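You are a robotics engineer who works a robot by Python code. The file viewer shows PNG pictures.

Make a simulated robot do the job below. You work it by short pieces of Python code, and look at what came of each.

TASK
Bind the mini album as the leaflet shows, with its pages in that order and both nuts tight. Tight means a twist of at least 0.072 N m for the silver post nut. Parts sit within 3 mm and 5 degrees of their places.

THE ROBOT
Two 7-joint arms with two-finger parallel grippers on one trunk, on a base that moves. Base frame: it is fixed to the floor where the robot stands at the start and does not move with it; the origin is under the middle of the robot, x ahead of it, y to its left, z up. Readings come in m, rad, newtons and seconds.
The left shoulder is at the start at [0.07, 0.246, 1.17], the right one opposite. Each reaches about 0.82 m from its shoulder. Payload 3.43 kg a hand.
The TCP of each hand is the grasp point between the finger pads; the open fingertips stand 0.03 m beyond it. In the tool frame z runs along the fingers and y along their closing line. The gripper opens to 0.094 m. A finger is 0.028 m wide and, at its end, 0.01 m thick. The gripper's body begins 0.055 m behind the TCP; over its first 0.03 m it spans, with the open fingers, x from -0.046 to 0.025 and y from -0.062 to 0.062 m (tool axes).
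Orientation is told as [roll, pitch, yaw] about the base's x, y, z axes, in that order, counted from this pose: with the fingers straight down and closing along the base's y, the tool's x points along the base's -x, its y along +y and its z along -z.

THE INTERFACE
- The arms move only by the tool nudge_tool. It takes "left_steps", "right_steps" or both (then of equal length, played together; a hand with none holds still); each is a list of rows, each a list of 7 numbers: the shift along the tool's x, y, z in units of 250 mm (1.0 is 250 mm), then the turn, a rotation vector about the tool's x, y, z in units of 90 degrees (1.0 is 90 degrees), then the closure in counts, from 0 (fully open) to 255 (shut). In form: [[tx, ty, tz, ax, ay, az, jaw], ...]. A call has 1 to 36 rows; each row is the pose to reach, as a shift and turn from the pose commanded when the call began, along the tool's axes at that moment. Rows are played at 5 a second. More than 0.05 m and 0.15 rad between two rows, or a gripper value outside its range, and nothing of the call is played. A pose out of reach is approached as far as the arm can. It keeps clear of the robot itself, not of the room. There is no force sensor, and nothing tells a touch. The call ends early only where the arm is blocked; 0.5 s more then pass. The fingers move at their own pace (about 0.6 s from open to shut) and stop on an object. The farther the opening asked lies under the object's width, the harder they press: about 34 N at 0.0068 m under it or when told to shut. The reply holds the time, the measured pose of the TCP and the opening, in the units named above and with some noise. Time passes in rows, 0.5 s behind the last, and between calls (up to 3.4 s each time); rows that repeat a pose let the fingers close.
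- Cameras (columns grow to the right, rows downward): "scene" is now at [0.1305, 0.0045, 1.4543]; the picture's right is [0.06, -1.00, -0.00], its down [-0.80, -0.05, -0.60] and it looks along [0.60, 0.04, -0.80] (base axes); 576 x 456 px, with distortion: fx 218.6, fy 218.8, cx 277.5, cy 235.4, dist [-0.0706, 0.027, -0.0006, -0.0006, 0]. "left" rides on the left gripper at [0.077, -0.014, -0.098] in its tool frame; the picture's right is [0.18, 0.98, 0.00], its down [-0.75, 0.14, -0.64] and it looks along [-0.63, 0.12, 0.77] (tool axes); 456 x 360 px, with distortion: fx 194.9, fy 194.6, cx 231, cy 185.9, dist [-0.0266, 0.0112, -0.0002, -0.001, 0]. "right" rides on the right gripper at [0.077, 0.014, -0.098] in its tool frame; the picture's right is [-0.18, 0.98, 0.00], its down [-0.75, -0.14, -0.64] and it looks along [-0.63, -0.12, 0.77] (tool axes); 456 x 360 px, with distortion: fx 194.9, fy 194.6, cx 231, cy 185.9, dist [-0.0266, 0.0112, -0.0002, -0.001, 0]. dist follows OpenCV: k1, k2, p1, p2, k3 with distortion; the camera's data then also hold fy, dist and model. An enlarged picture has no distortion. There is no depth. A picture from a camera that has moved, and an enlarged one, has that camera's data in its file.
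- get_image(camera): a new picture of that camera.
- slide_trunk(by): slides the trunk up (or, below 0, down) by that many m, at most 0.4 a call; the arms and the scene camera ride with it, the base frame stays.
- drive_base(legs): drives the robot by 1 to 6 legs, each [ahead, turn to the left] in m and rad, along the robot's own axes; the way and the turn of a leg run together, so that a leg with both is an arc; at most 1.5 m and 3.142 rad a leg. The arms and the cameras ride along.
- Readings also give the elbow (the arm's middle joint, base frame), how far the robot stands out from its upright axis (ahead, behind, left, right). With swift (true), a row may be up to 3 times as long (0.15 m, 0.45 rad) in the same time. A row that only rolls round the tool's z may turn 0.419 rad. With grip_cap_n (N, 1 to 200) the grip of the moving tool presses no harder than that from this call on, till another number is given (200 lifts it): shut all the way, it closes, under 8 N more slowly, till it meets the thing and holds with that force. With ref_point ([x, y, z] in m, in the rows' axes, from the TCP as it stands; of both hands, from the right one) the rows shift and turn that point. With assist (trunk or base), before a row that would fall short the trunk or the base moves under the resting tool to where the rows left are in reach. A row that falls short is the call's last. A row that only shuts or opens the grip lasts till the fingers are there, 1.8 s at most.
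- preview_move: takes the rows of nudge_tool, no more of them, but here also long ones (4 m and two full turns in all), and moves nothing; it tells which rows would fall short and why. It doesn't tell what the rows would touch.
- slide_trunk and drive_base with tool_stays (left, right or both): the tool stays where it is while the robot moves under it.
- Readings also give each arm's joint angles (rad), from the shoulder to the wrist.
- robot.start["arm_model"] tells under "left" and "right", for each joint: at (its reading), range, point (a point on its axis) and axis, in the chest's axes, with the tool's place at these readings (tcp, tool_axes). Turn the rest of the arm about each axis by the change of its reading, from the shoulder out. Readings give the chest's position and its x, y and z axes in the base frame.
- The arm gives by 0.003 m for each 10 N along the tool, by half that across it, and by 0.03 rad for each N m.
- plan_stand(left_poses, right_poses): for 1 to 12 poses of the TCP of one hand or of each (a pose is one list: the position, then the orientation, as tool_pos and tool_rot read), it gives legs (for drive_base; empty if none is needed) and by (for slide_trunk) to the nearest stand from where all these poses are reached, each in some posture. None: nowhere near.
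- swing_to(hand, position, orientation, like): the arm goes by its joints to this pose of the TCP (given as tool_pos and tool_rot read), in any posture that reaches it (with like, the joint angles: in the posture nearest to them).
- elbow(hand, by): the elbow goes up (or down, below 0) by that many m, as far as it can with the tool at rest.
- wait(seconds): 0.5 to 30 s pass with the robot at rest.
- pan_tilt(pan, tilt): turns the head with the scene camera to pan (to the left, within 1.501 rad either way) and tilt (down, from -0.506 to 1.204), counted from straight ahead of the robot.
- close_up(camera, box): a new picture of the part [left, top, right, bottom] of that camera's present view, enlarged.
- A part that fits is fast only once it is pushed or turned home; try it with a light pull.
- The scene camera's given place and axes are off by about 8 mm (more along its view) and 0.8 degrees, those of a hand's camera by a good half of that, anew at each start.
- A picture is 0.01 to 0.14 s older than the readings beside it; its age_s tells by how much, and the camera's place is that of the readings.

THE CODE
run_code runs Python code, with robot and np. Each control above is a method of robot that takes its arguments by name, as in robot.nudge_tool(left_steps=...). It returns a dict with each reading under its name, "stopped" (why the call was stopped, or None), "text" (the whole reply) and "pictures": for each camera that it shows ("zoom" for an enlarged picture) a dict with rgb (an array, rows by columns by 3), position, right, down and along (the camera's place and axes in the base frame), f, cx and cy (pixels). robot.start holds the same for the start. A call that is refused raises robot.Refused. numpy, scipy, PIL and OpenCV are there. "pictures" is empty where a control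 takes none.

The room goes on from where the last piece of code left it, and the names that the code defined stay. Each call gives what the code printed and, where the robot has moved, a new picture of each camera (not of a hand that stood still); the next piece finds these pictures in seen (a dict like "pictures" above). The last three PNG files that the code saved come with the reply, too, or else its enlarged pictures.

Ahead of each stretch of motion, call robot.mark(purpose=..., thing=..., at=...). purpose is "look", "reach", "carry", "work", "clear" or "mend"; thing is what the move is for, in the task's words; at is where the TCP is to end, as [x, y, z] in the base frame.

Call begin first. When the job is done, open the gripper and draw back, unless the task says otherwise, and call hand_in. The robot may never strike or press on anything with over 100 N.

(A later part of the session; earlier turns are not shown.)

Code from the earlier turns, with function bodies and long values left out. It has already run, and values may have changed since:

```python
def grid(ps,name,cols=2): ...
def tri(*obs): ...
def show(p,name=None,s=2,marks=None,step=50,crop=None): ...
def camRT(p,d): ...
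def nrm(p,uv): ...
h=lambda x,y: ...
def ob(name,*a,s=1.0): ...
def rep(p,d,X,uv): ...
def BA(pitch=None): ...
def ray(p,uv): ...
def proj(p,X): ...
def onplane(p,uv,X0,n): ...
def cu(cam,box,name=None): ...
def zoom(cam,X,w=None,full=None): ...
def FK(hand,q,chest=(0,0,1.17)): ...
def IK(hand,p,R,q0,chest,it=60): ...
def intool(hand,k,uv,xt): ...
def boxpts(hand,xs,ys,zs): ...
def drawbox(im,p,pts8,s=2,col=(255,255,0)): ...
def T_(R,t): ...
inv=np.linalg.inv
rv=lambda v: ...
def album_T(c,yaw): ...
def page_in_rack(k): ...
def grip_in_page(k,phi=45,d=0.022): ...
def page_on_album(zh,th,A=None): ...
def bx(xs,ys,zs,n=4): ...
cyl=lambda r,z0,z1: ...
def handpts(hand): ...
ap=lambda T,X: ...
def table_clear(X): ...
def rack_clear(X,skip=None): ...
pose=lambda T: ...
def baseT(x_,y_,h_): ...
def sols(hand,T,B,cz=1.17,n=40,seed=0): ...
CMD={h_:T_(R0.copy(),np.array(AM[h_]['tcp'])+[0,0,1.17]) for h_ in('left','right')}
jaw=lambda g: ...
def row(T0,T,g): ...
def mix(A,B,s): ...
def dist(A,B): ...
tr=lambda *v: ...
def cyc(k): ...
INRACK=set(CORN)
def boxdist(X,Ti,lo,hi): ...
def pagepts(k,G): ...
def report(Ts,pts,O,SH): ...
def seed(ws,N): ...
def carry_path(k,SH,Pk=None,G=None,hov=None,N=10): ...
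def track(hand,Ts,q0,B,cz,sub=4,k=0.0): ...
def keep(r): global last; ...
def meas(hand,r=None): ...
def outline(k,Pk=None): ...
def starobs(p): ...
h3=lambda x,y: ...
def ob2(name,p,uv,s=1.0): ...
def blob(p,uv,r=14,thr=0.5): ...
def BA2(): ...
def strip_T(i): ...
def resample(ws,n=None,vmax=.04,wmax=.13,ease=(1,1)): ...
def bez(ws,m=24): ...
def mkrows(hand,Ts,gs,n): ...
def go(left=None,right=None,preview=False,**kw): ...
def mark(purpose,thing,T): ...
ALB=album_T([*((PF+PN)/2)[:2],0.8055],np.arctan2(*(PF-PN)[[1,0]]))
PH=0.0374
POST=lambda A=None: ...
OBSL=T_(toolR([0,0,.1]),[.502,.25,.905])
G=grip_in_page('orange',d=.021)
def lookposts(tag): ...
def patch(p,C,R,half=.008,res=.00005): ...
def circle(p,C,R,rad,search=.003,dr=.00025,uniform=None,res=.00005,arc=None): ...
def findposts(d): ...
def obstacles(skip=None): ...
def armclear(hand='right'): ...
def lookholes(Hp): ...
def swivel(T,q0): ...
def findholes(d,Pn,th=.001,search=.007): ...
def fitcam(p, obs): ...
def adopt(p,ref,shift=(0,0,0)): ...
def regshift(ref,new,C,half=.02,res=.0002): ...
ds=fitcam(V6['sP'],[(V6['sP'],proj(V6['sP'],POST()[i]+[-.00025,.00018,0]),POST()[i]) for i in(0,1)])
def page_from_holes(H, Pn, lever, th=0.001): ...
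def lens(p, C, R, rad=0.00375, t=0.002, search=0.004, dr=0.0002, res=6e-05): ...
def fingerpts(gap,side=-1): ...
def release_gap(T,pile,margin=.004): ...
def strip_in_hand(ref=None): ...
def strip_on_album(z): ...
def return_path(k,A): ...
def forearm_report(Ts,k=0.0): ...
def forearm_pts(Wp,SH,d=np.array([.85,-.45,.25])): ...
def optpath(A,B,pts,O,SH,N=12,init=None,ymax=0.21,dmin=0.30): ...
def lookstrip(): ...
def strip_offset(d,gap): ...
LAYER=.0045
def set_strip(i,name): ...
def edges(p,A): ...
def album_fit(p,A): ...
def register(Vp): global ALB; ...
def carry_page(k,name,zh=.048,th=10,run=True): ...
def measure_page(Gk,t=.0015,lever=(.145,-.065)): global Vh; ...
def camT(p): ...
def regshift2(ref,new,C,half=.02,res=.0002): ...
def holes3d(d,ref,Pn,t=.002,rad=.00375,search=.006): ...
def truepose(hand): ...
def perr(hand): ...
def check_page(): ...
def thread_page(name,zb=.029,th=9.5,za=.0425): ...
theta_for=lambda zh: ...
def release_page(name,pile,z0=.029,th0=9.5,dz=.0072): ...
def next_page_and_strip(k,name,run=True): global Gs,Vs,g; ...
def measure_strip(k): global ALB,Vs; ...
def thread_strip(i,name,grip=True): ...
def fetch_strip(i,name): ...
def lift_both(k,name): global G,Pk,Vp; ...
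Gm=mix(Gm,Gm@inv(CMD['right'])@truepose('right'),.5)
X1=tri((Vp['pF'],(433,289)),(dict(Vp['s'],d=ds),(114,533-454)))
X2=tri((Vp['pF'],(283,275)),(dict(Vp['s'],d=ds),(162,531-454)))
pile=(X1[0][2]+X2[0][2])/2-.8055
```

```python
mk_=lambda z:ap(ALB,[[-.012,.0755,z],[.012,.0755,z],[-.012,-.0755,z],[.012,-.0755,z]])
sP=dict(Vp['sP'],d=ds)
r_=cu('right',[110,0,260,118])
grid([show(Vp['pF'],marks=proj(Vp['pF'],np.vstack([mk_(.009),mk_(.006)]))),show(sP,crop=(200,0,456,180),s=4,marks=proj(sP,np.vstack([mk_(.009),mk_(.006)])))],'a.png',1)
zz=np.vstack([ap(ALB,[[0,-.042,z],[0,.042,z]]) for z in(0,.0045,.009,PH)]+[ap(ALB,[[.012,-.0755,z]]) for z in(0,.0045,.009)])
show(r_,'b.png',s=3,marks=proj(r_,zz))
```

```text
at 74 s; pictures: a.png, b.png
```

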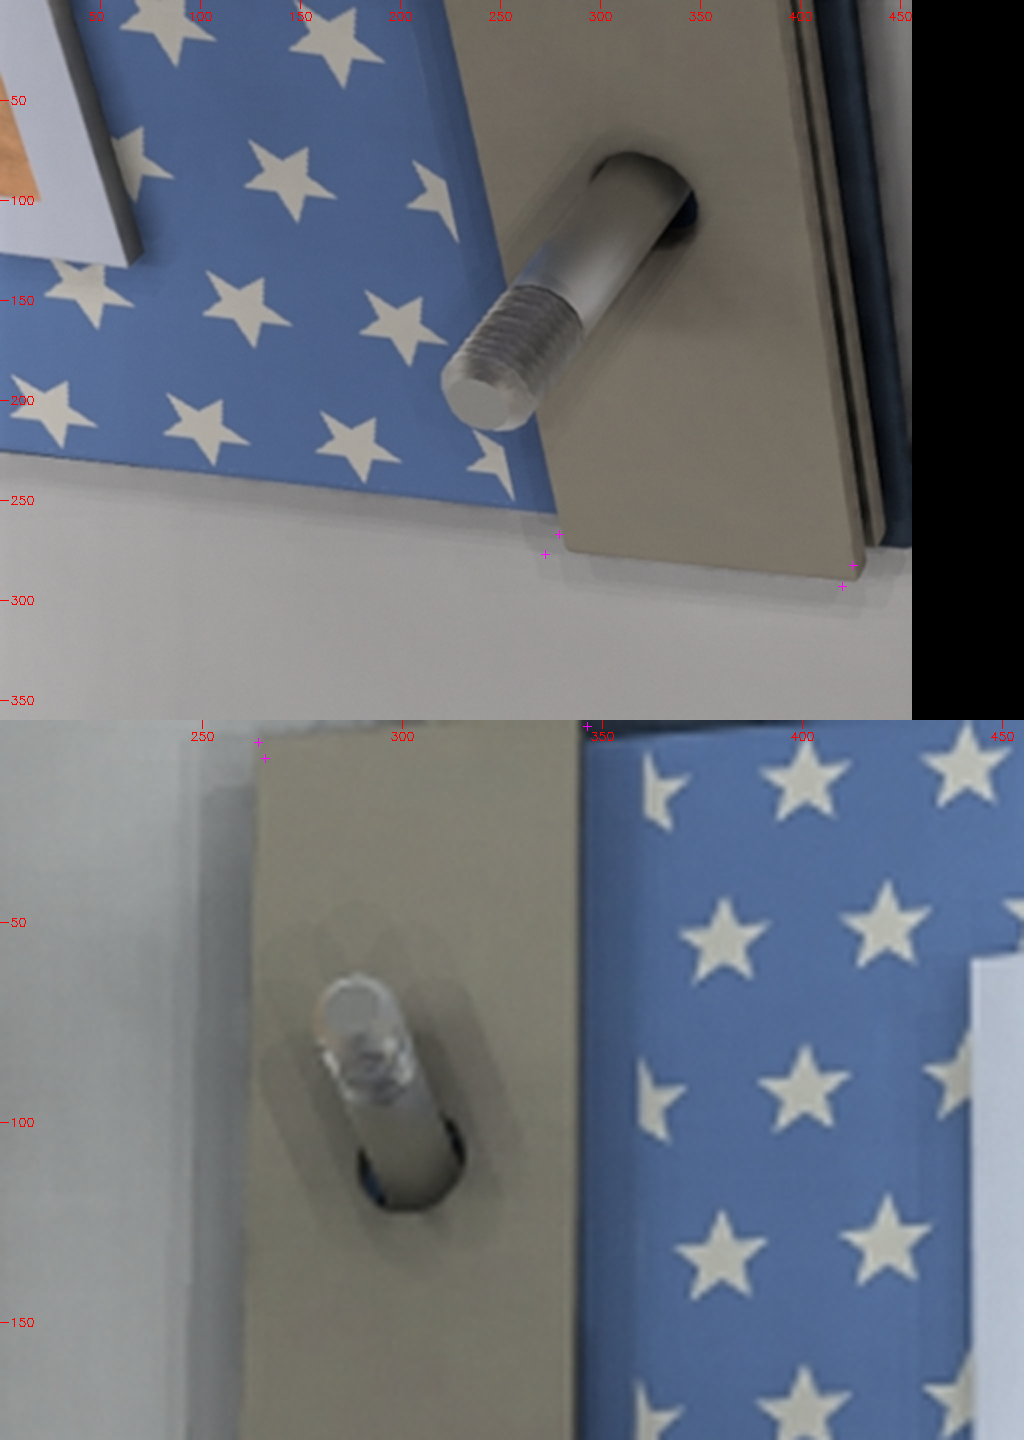

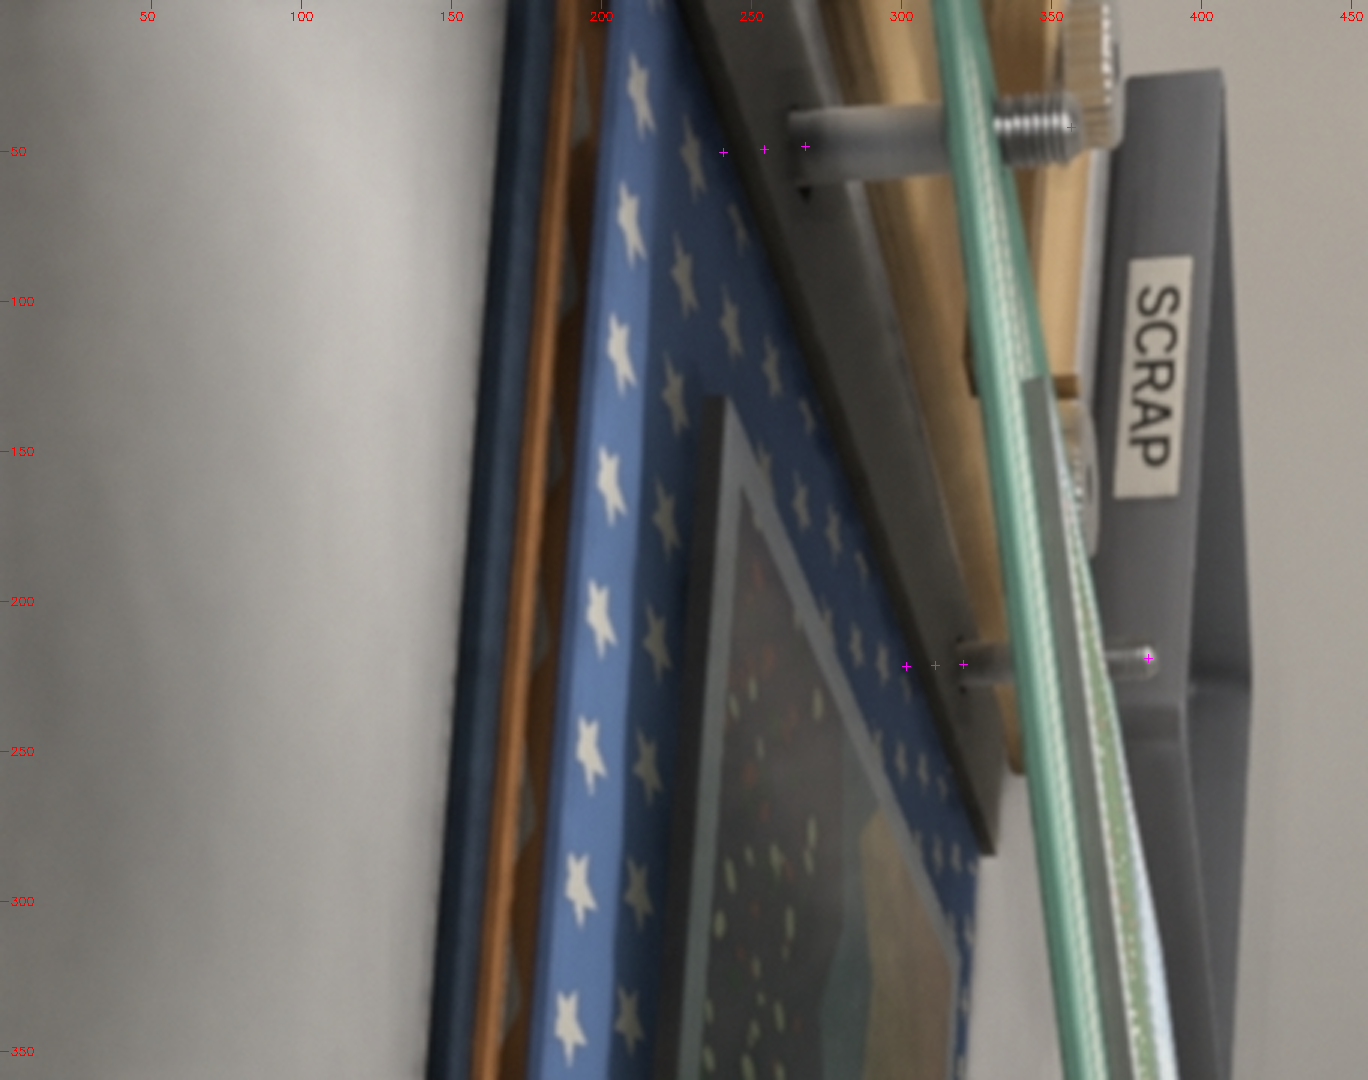

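```python
release_page('green page',2*LAYER)
next_page_and_strip('yellow','third spacer strip')
Tn=measure_strip('yellow')
```

```text
release at 0.0162 12.74 gap 0.035999999999999976 body over table 0.0110
right at [ 0.4438 -0.0124  0.8586] err mm [-1.   0.2  1. ] mrad [ 3. -4.  1.] gap 0.0359 q [ 0.5   0.88  1.34  2.04 -1.76  0.78  0.16]
rows 6 t 75.7 stopped None chest [0.1572, 0.0006, 1.242]
clear pages [0.047 0.037 0.039 0.031 0.032 0.031 0.03  0.04  0.032 0.032 0.029 0.011] others [0.019 0.025 0.141 0.217]
strip dz 0.0008 in tool [[-42.8405   0.6838  24.715 ]
 [ 41.1595   0.6838  24.715 ]]
left at [0.5032 0.157  0.8739] err mm [-0.6 -0.2 -0.1] mrad [ 1.  3. -3.] gap 0.023 q [ 2.25 -0.25  0.19  2.19  0.2  -0.04  0.28]
right at [ 0.5707 -0.357   1.0161] err mm [-2.9  1.7  0.8] mrad [-2.  4.  1.] gap 0.0177 q [ 2.45  0.65 -0.25  1.69  0.66 -1.42 -1.85]
rows 25 t 81.8 stopped None chest [0.1578, -0.0005, 1.2424]
elbow [0.3938, -0.4264, 1.3988]
left by camera data: err mm [-0.6  0.1 -0.1] mrad [ 0.2  1.4 -4.1]
album fit n [30, 5, 17, 2] du dv mm, yaw mrad [-0.16  0.25  0.07] rms 0.04
gap 0.0054
holes [[0.5447 0.164  0.8484]
 [0.4617 0.1511 0.8484]] tip [0.4607 0.1507 0.843 ] POST [0.4618 0.1504 0.8429] move near hole by [-1.   -0.45] yaw by 0.0058
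at 82 s; pictures: scene, right, left, b.png, a.png
```

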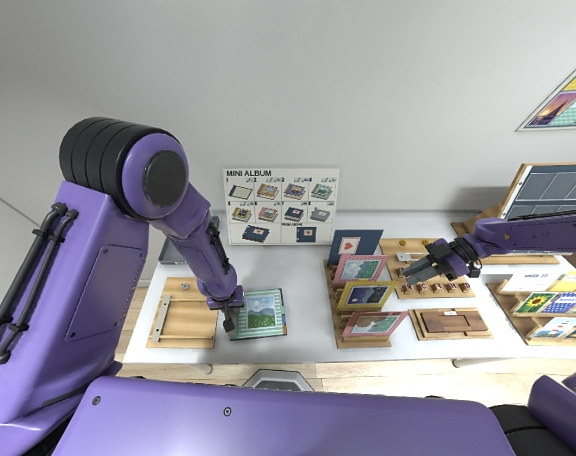

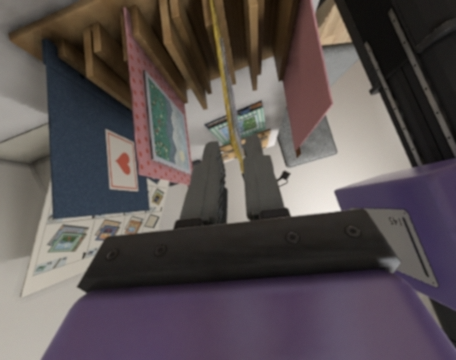

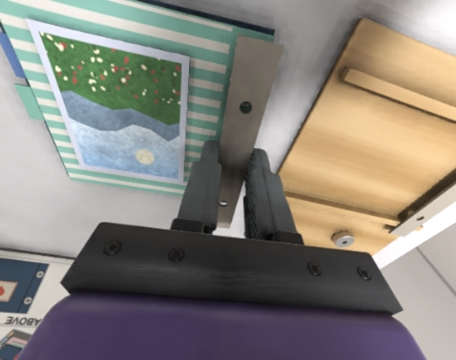

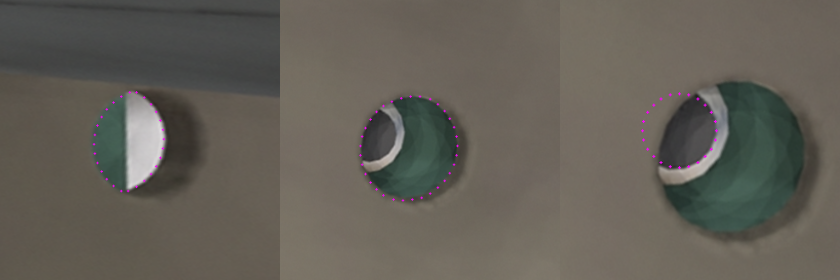

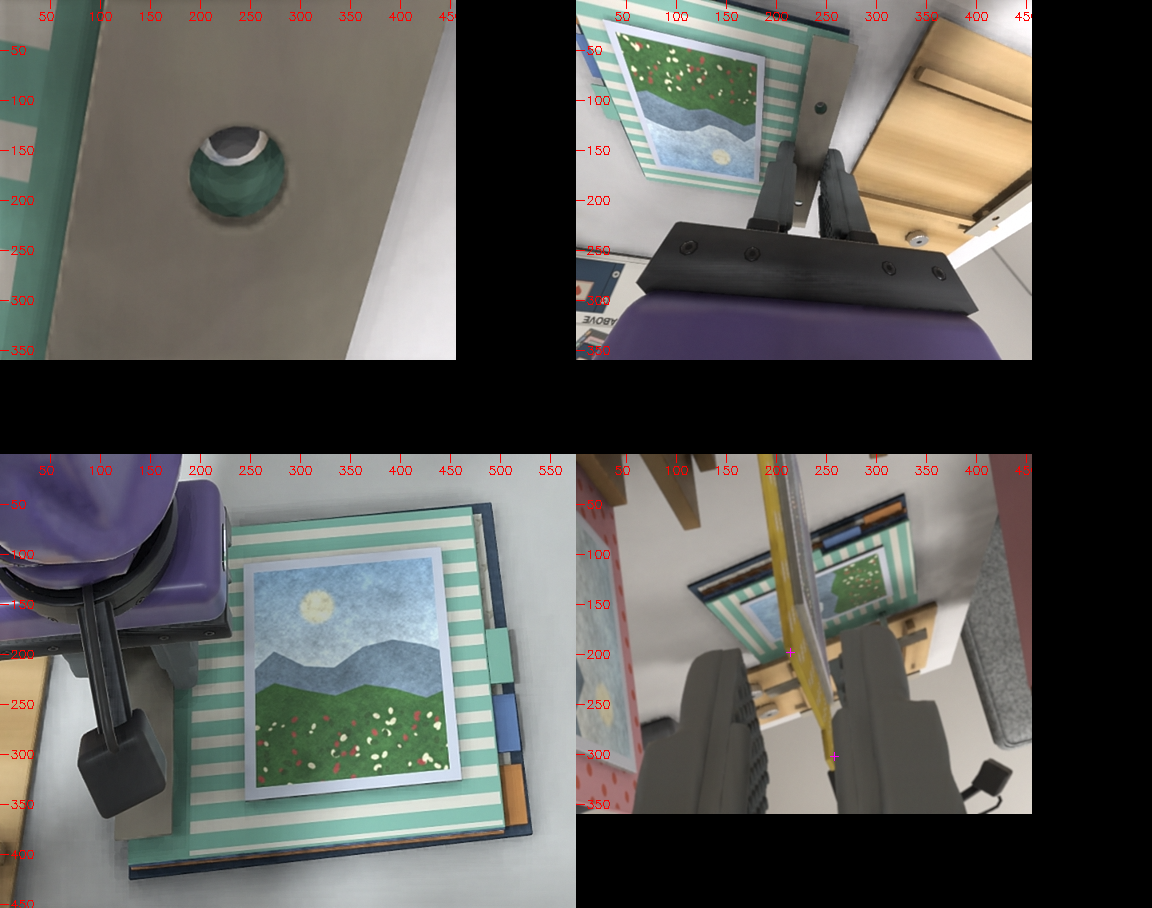

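```python
Tn=tr(-.0003,-.0004,0)@mix(CMD['left'],Tn@CMD['left'],.9)@inv(CMD['left'])
thread_strip(3,'third spacer strip')
```

```text
left at [0.5033 0.1565 0.8495] err mm [ 0.8 -0.1  1. ] mrad [2. 3. 1.] gap 0.023 q [ 2.16 -0.26  0.17  2.14  0.2   0.01  0.27]
right at [ 0.5679 -0.3295  0.9882] err mm [1.4 1.3 0.7] mrad [-3. -4. -2.] gap 0.001 q [ 2.39  0.64 -0.2   1.74  0.64 -1.29 -1.92]
rows 8 t 84.2 stopped None chest [0.158, -0.0006, 1.2424]
at 84 s; pictures: scene, right, left, a.png
```

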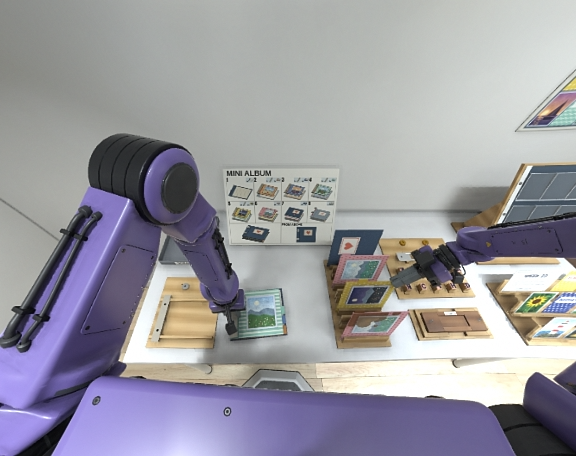

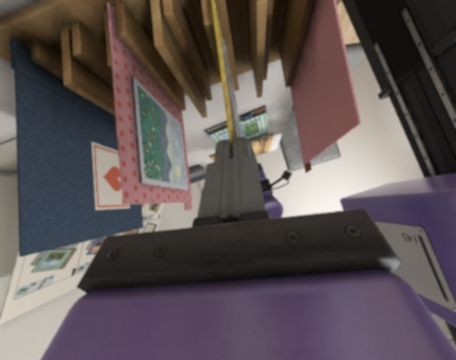

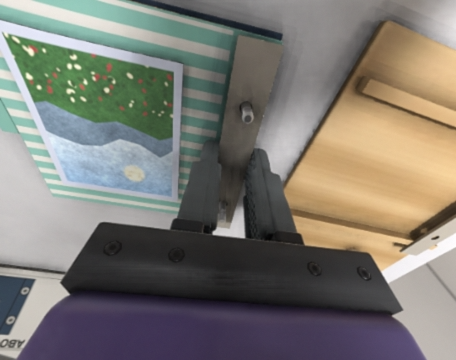

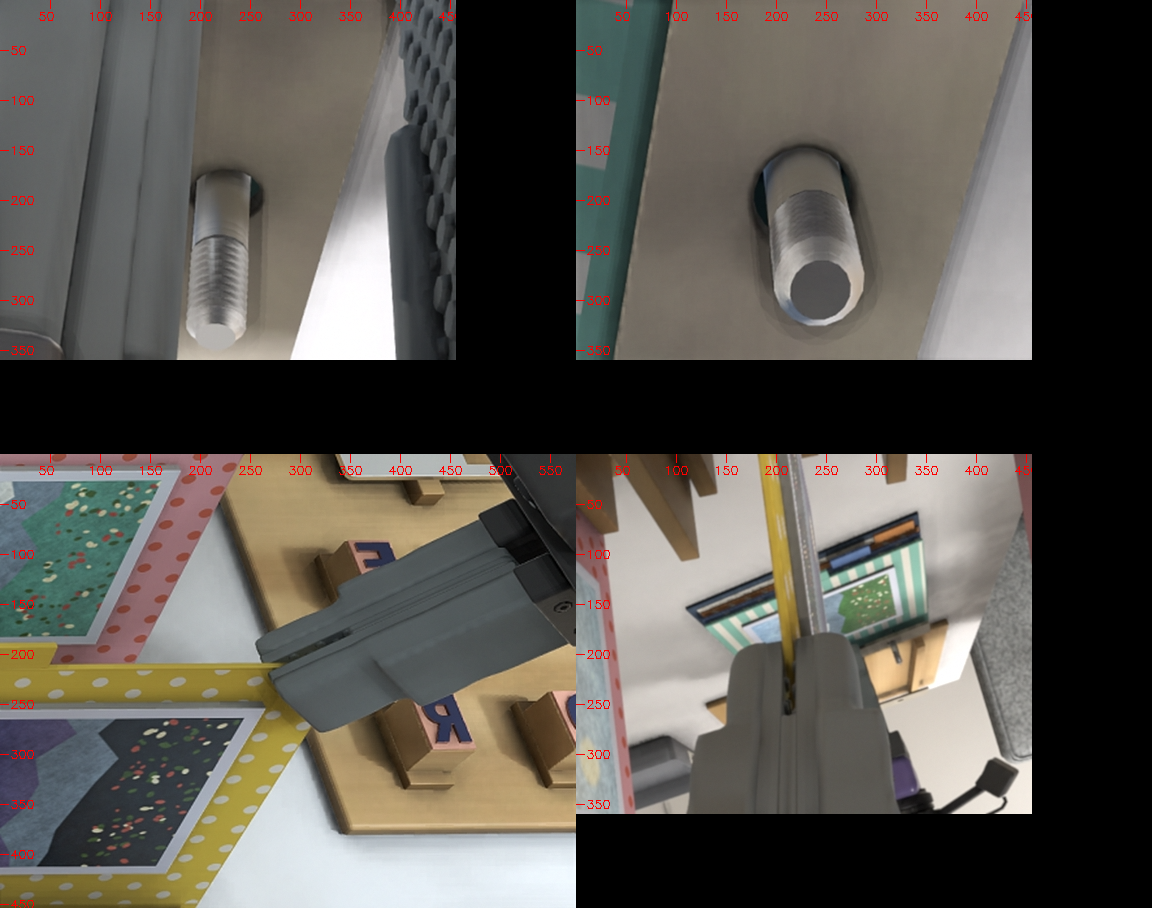

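```python
fetch_strip(4,'fourth spacer strip')
lift_both('yellow','yellow page')
carry_page('yellow','yellow page',run=False)
```

```text
left at [0.4753 0.3917 0.8466] err mm [ 0.7  0.7 -0. ] mrad [ 1. -2. -1.] gap 0.023 q [ 2.2   0.44 -0.31  2.14 -0.28  0.02 -0.2 ]
rows 20 t 89.0 stopped None chest [0.158, -0.0004, 1.2424]
left at [0.5019 0.2513 0.903 ] err mm [-0.1  1.3 -2. ] mrad [-2. -4. -2.] gap 0.023 q [ 2.35  0.02 -0.01  2.31  0.01 -0.05  0.09]
right at [ 0.575  -0.3286  1.0359] err mm [-0.9  1.6 -0.7] mrad [-3.  3.  0.] gap 0.0009 q [ 2.52  0.61 -0.22  1.76  0.65 -1.39 -1.8 ]
rows 10 t 91.5 stopped None chest [0.1578, -0.0007, 1.2424]
album fit n [30, 4, 16, 3] du dv mm, yaw mrad [ 0.59  0.21 -0.04] rms 0.04
left cam [-0.62 -0.55  2.25 -0.5  -0.87  1.52] posts [[0.545  0.1632 0.8429]
 [0.4621 0.1498 0.8429]]
clear pages [0.058 0.05  0.043 0.038 0.041 0.03  0.032 0.038 0.029 0.032 0.046 0.048] others [0.052 0.018 0.026 0.138]
[ 2.52  0.61 -0.22  1.76  0.65 -1.39 -1.8 ] 0.0000 [ 0.39 -0.42  1.42] forearm 0.228
[ 2.53  0.56 -0.16  1.88  0.72 -1.23 -1.74] 0.0000 [ 0.39 -0.41  1.43] forearm 0.201
[ 2.53  0.51 -0.08  1.98  0.79 -1.06 -1.69] 0.0000 [ 0.4  -0.39  1.43] forearm 0.184
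[ 2.51  0.47  0.02  2.06  0.88 -0.88 -1.67] 0.0000 [ 0.4  -0.38  1.43] forearm 0.178
[ 2.47  0.47  0.15  2.13  1.   -0.67 -1.69] 0.0000 [ 0.41 -0.38  1.43] forearm 0.175
[ 2.36  0.56  0.32  2.2   1.15 -0.39 -1.83] 0.0000 [ 0.42 -0.39  1.4 ] forearm 0.165
[ 1.69  1.    1.04  2.27  1.02  0.26 -2.19] 0.0000 [ 0.41 -0.48  1.25] forearm 0.135
[ 1.14  0.99  1.47  2.32  0.31  0.51 -1.65] 0.0000 [ 0.39 -0.47  1.16] forearm 0.101
[ 0.74  0.92  1.67  2.35 -0.18  0.66 -1.34] 0.0000 [ 0.36 -0.46  1.1 ] forearm 0.077
[ 0.4   0.89  1.8   2.35 -0.58  0.69 -1.07] 0.0000 [ 0.31 -0.45  1.06] forearm 0.087
[ 0.07  0.89  1.96  2.3  -0.96  0.51 -0.69] 0.0000 [ 0.25 -0.46  1.04] forearm 0.110
[-0.2   0.87  2.13  2.16 -1.97  0.28  0.42] 0.0000 [ 0.2  -0.45  1.04] forearm 0.113
PREVIEW 22 every row is in reach
at 92 s; pictures: scene, right, left, b.png, a.png
```

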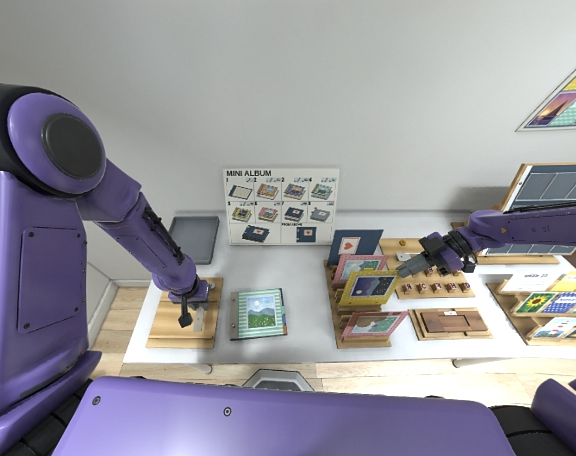

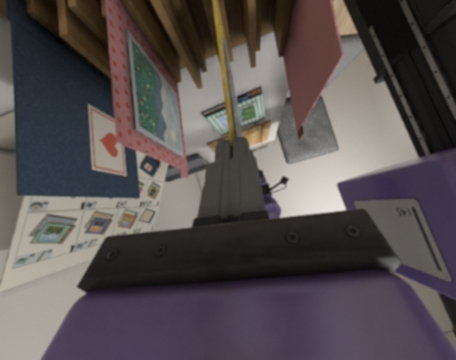

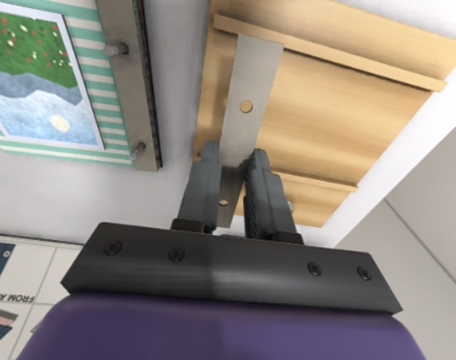

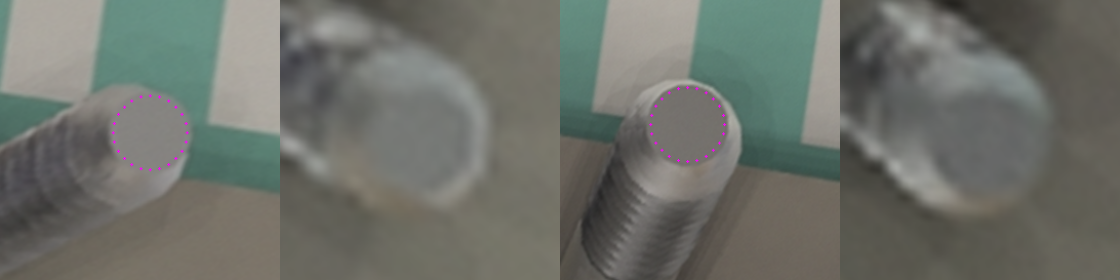

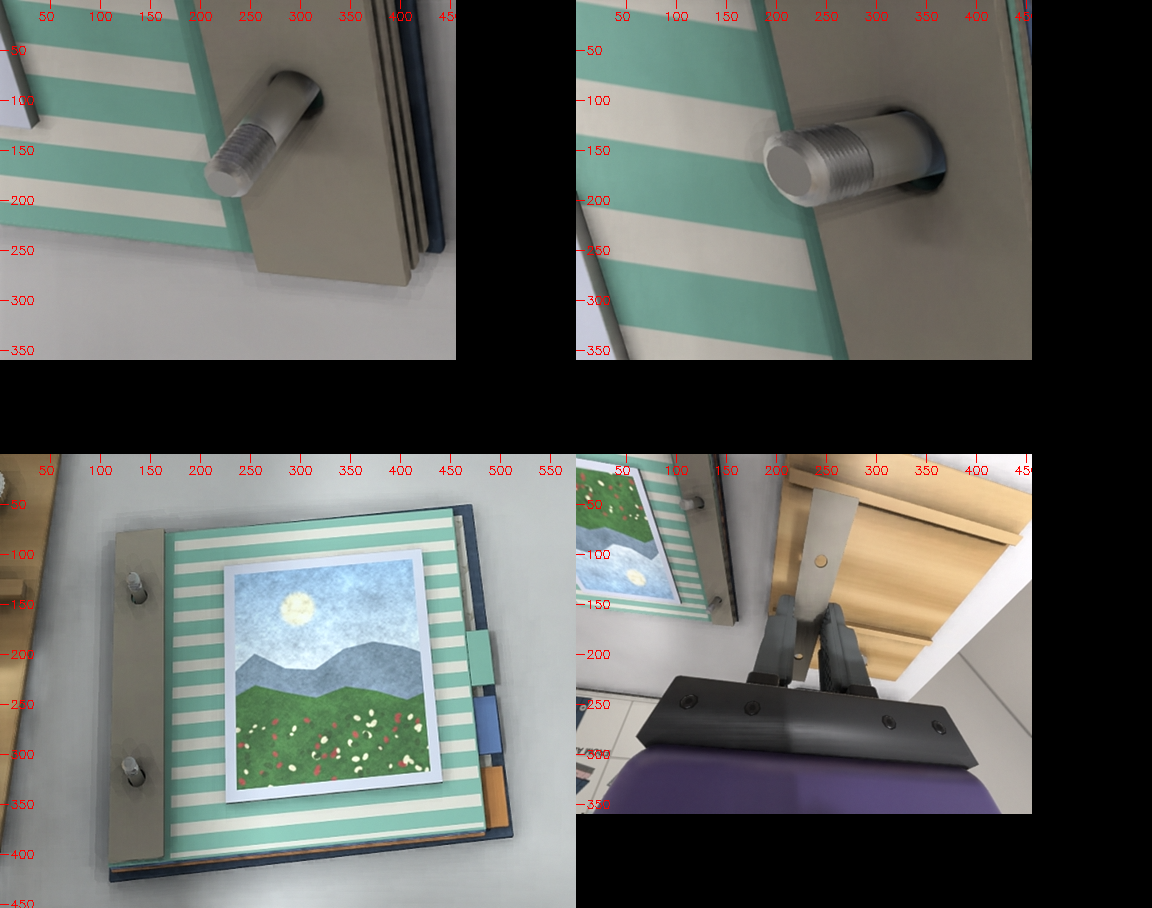

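```python
carry_page('yellow','yellow page')
Gm=measure_page(G); perr('right')
```

```text
clear pages [0.058 0.05  0.043 0.038 0.041 0.03  0.032 0.038 0.029 0.032 0.046 0.048] others [0.052 0.018 0.026 0.138]
right at [ 0.4469 -0.0162  0.8818] err mm [-1.3 -0.8 -0.1] mrad [ 2.  0. -6.] gap 0.0009 q [-0.12  0.88  2.03  2.1  -2.05  0.37  0.47]
rows 22 t 96.8 stopped None chest [0.1579, -0.0004, 1.2421]
elbow [0.2144, -0.454, 1.0407] forearm 0.112
album fit n [30, 1, 6, 1] du dv mm, yaw mrad [ 0.11 -0.12  0.11] rms 0.04
pF hole-post mm [ 0.68 -2.28 10.98] [0.0001, 0.0001]
pN hole-post mm [ 0.54 -2.09 11.11] [0.0001, 0.0001]
spacing 0.0841
page off nominal mm [2.3 0.3 0. ] deg [-0.11  0.07 -0.13]
right by camera data: err mm [-1.9 -2.  -0.4] mrad [ 0.9 -0.6 -2.5]
at 97 s; pictures: scene, right, a.png
```

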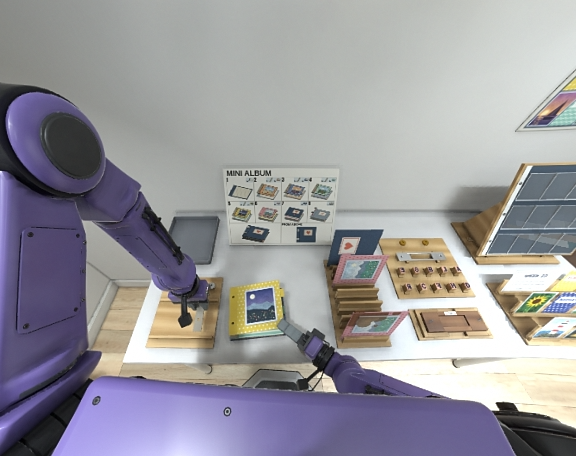

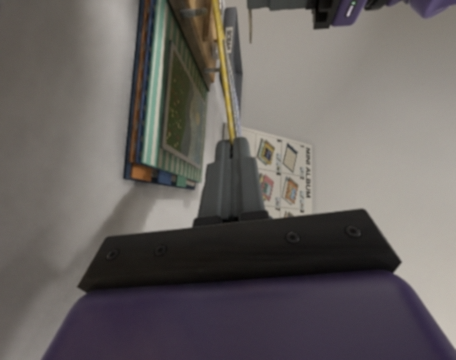

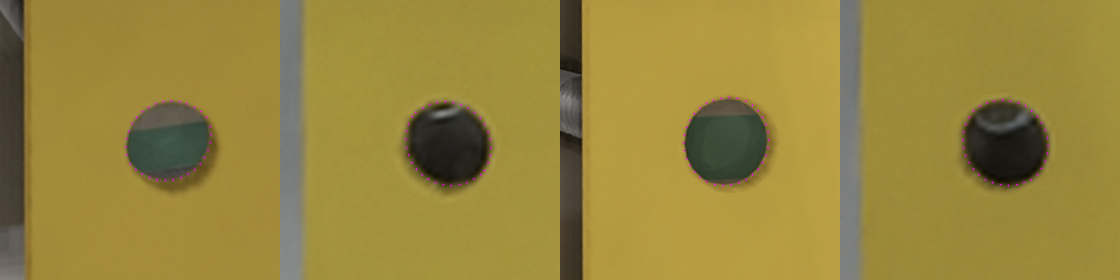

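```python
Gm=mix(Gm,Gm@inv(CMD['right'])@mix(truepose('right'),meas('right'),.3),.75)
thread_page('yellow page')
```

```text
right at [ 0.446  -0.0145  0.8616] err mm [-0.8  0.3  0.8] mrad [ 2.  1. -3.] gap 0.0009 q [-0.05  0.86  1.95  2.02 -2.13  0.44  0.54]
rows 8 t 98.8 stopped None chest [0.1577, -0.0003, 1.2421]
right by camera data: err mm [ 0.6 -0.1  0.9] mrad [ 1.3  1.4 -0.8]
album fit n [28, 1, 9, 1] du dv mm, yaw mrad [-0.04 -0.05  0.09] rms 0.03
at 99 s; pictures: scene, right, a.png
```

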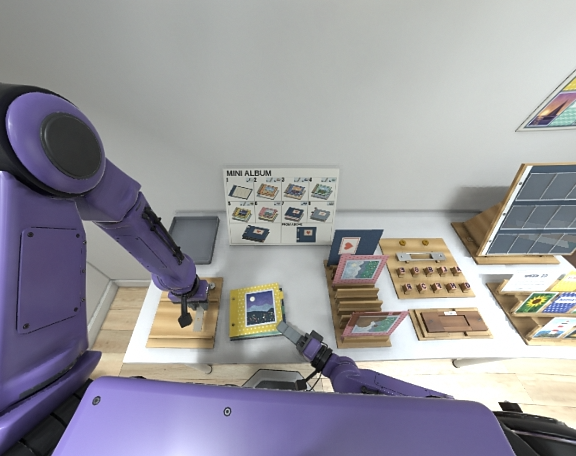

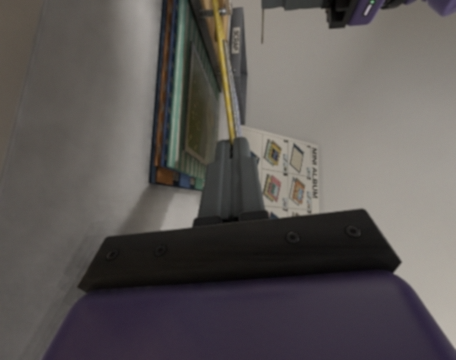

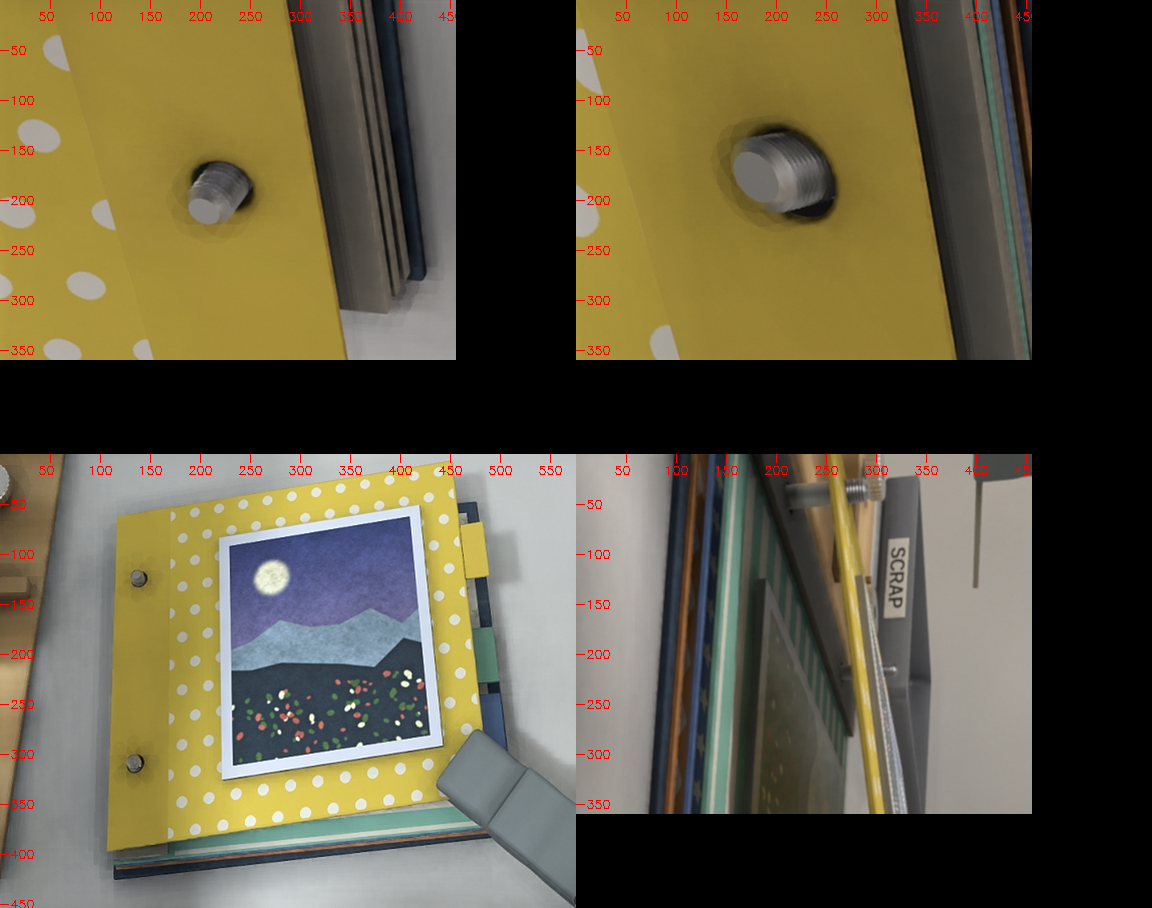

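```python
release_page('yellow page',3*LAYER)
next_page_and_strip('pink','fourth spacer strip')
Tn=measure_strip('pink')
```

```text
release at 0.020699999999999996 11.39 gap 0.025999999999999968 body over table 0.0105
right at [ 0.445  -0.0139  0.8586] err mm [-1.6 -0.1  0.8] mrad [ 3.  1. -2.] gap 0.0257 q [-0.1   0.84  2.    2.03 -2.11  0.39  0.5 ]
rows 5 t 100.5 stopped None chest [0.1577, -0.0004, 1.2424]
clear pages [0.043 0.033 0.032 0.03  0.031 0.033 0.031 0.031 0.035 0.041 0.027 0.011] others [0.017 0.021 0.142 0.205]
strip dz -0.0004 in tool [[-40.9908   0.2934  25.935 ]
 [ 43.0092   0.4138  25.935 ]]
left at [0.5053 0.1567 0.8748] err mm [ 0.4 -0.2  1. ] mrad [-1.  0. -1.] gap 0.023 q [ 2.25 -0.24  0.19  2.19  0.17 -0.04  0.32]
right at [ 0.6589 -0.3533  1.0151] err mm [ 0.  -0.6 -0.2] mrad [-0.  4. -1.] gap 0.0178 q [ 2.08  0.93  0.44  1.3   0.26 -1.59 -1.37]
rows 27 t 108.1 stopped None chest [0.1579, 0.0003, 1.2433]
elbow [0.4012, -0.4716, 1.3077]
left by camera data: err mm [0.9 0.4 1.4] mrad [-2.1 -1.1 -1.4]
album fit n [30, 1, 12, 1] du dv mm, yaw mrad [-0.04 -0.04  0.04] rms 0.03
gap 0.0069
holes [[0.5468 0.1639 0.8501]
 [0.4638 0.1508 0.8501]] tip [0.4663 0.15   0.8432] POST [0.462  0.1498 0.8429] move near hole by [ 2.5  -0.85] yaw by 0.0029
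at 108 s; pictures: scene, right, left, b.png, a.png
```

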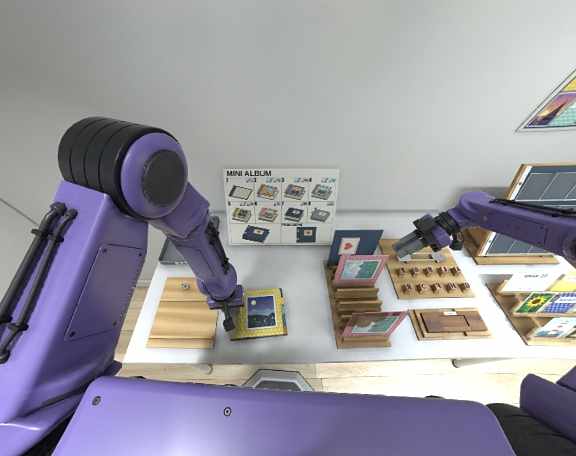

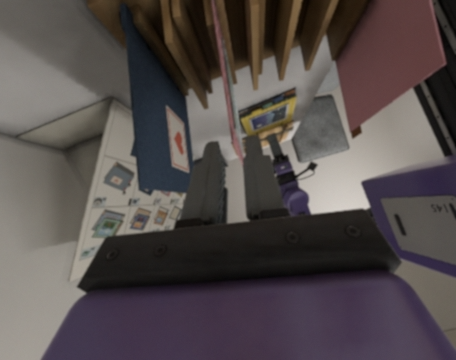

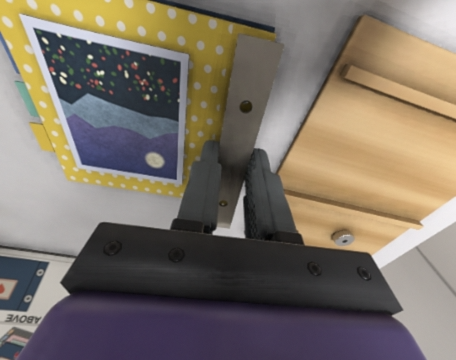

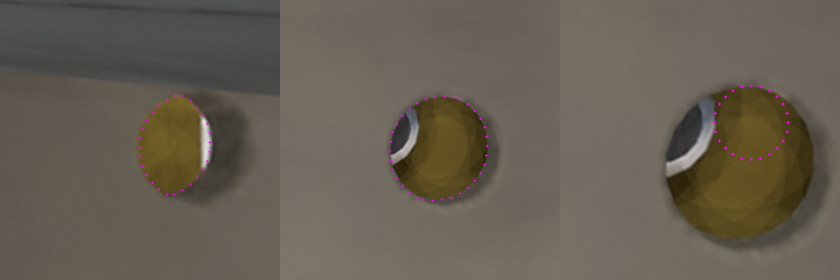

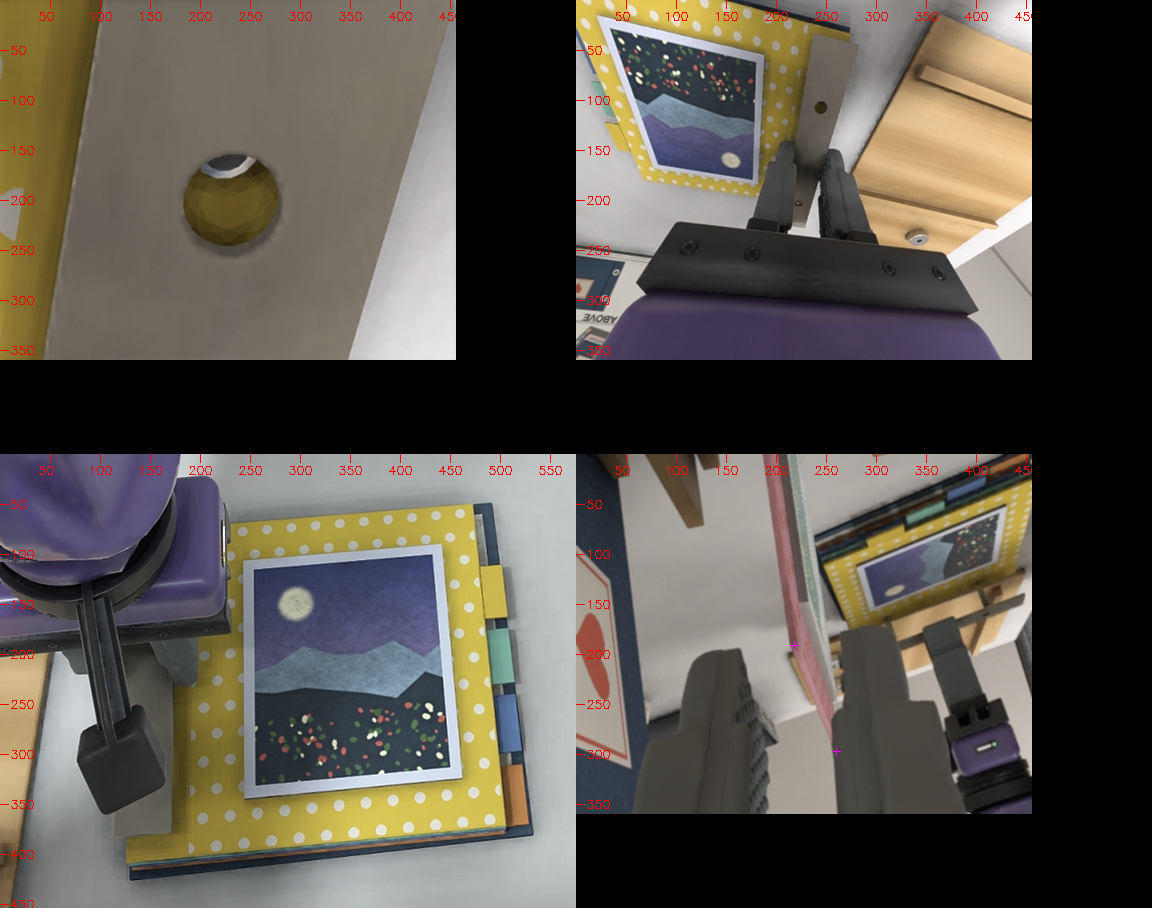

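```python
Hn=np.array([0.4638,0.1508,0.8501])
Tn=tr(*(Hn+[-.0014,-.001,0]))@T_(rv([0,0,.002]),[0,0,0])@tr(*-Hn)
thread_strip(4,'fourth spacer strip')
```

```text
left at [0.5029 0.1562 0.8535] err mm [-0.6  0.2  0.5] mrad [-1.  2. -3.] gap 0.023 q [ 2.17 -0.25  0.17  2.15  0.16  0.    0.31]
right at [ 0.6523 -0.3238  0.9889] err mm [0.6 1.  1.4] mrad [ 2. -7. -3.] gap 0.0007 q [ 2.04  0.92  0.45  1.39  0.21 -1.44 -1.44]
rows 8 t 110.3 stopped None chest [0.1583, 0.0003, 1.2433]
at 110 s; pictures: scene, right, left, a.png
```

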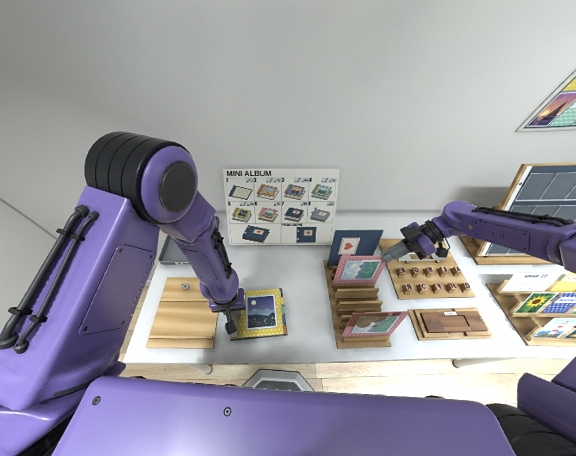

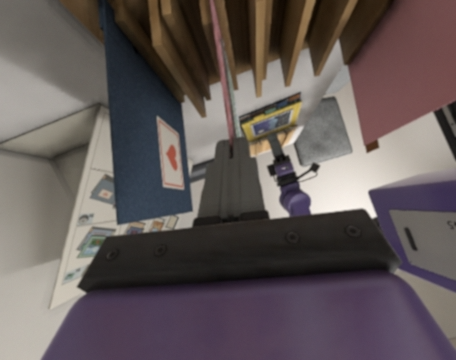

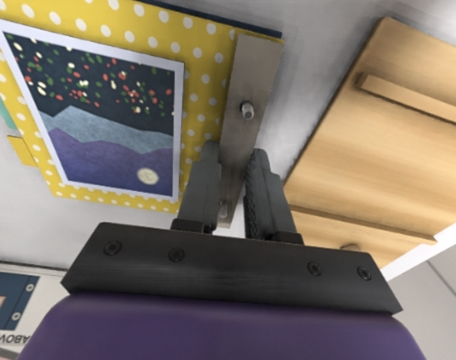

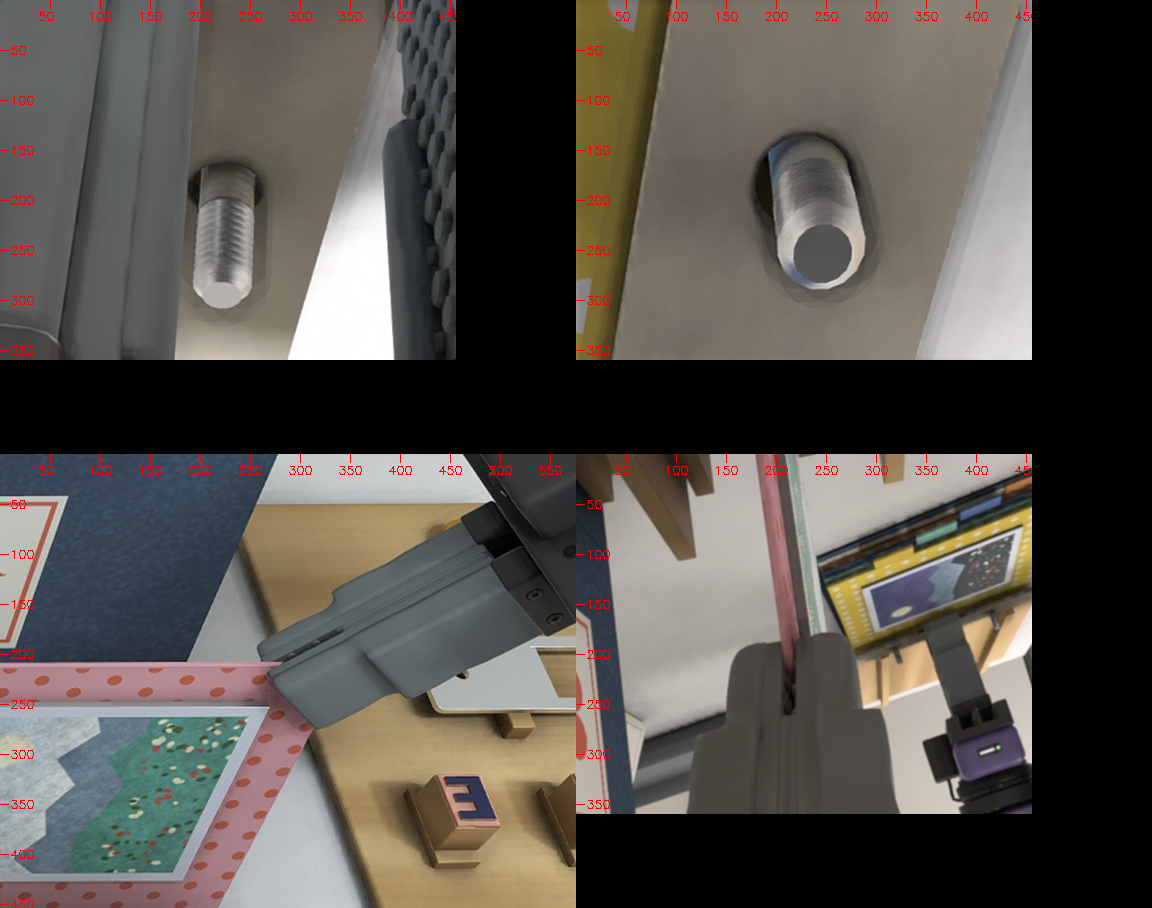

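```python
Pk=page_in_rack('pink')@tr(0,0,.001); G=grip_in_page('pink',d=.021); l1=Pk@tr(.05,0,0)@G
A=CMD['left']; up=A.copy(); up[2,3]=.90
mark('carry','pink page',page_on_album(.05,10)@G)
Ll=[A,A]+resample(bez([A,up,up,OBSL]),n=8)
go(left=(Ll,.034),right=([CMD['right']]*3+resample([CMD['right'],l1],n=8),0))
INRACK.discard('pink'); Vp=lookposts(0); grid(register(Vp),'b.png',4); grid([show(Vp[k],s=1) for k in('pF','pN','s','l')],'a.png')
carry_page('pink','pink page',run=False)
```

```text
left at [0.5019 0.2505 0.905 ] err mm [-0.1  0.5  0. ] mrad [-5. -2.  1.] gap 0.0339 q [ 2.36  0.02 -0.02  2.31 -0.01 -0.06  0.12]
right at [ 0.66   -0.3244  1.0372] err mm [-1.2 -0.2  0.6] mrad [-1.  2. -1.] gap 0.0006 q [ 2.15  0.91  0.44  1.39  0.24 -1.54 -1.32]
rows 11 t 113.4 stopped None chest [0.1577, 0.0003, 1.2433]
album fit n [30, 1, 12, 2] du dv mm, yaw mrad [ 0.41  0.75 -4.  ] rms 0.04
left cam [-0.54 -0.26  1.61  0.77  0.96 -0.69] posts [[0.5458 0.1627 0.8429]
 [0.4628 0.1497 0.8429]]
clear pages [0.058 0.059 0.067 0.062 0.041 0.031 0.032 0.035 0.029 0.031 0.047 0.048] others [0.052 0.018 0.026 0.111]
[ 2.16  0.91  0.44  1.39  0.24 -1.54 -1.32] 0.0000 [ 0.4  -0.47  1.32] forearm 0.224
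[ 2.23  0.93  0.41  1.59  0.22 -1.29 -1.22] 0.0000 [ 0.39 -0.47  1.33] forearm 0.199
[ 2.27  0.92  0.39  1.77  0.21 -1.03 -1.16] 0.0000 [ 0.39 -0.47  1.34] forearm 0.187
[ 2.27  0.9   0.4   1.93  0.22 -0.74 -1.13] 0.0000 [ 0.39 -0.47  1.34] forearm 0.189
[ 2.22  0.89  0.47  2.06  0.25 -0.44 -1.14] 0.0000 [ 0.4  -0.46  1.34] forearm 0.175
[ 2.07  0.91  0.62  2.17  0.29 -0.1  -1.2 ] 0.0000 [ 0.41 -0.47  1.31] forearm 0.148
[ 1.74  0.96  0.93  2.26  0.2   0.26 -1.24] 0.0000 [ 0.41 -0.47  1.26] forearm 0.120
[ 1.39  0.94  1.19  2.32 -0.1   0.58 -1.1 ] 0.0000 [ 0.41 -0.47  1.2 ] forearm 0.095
[ 1.13  0.89  1.3   2.35 -0.43  0.82 -0.94] 0.0000 [ 0.41 -0.46  1.15] forearm 0.080
[ 0.87  0.89  1.35  2.34 -0.8   0.91 -0.72] 0.0000 [ 0.38 -0.45  1.11] forearm 0.083
[ 0.67  0.92  1.37  2.3  -1.17  0.86 -0.4 ] 0.0000 [ 0.34 -0.46  1.08] forearm 0.106
[ 0.56  0.95  1.34  2.16 -1.69  0.76  0.16] 0.0000 [ 0.32 -0.47  1.08] forearm 0.113
PREVIEW 21 every row is in reach
at 113 s; pictures: scene, right, left, b.png, a.png
```

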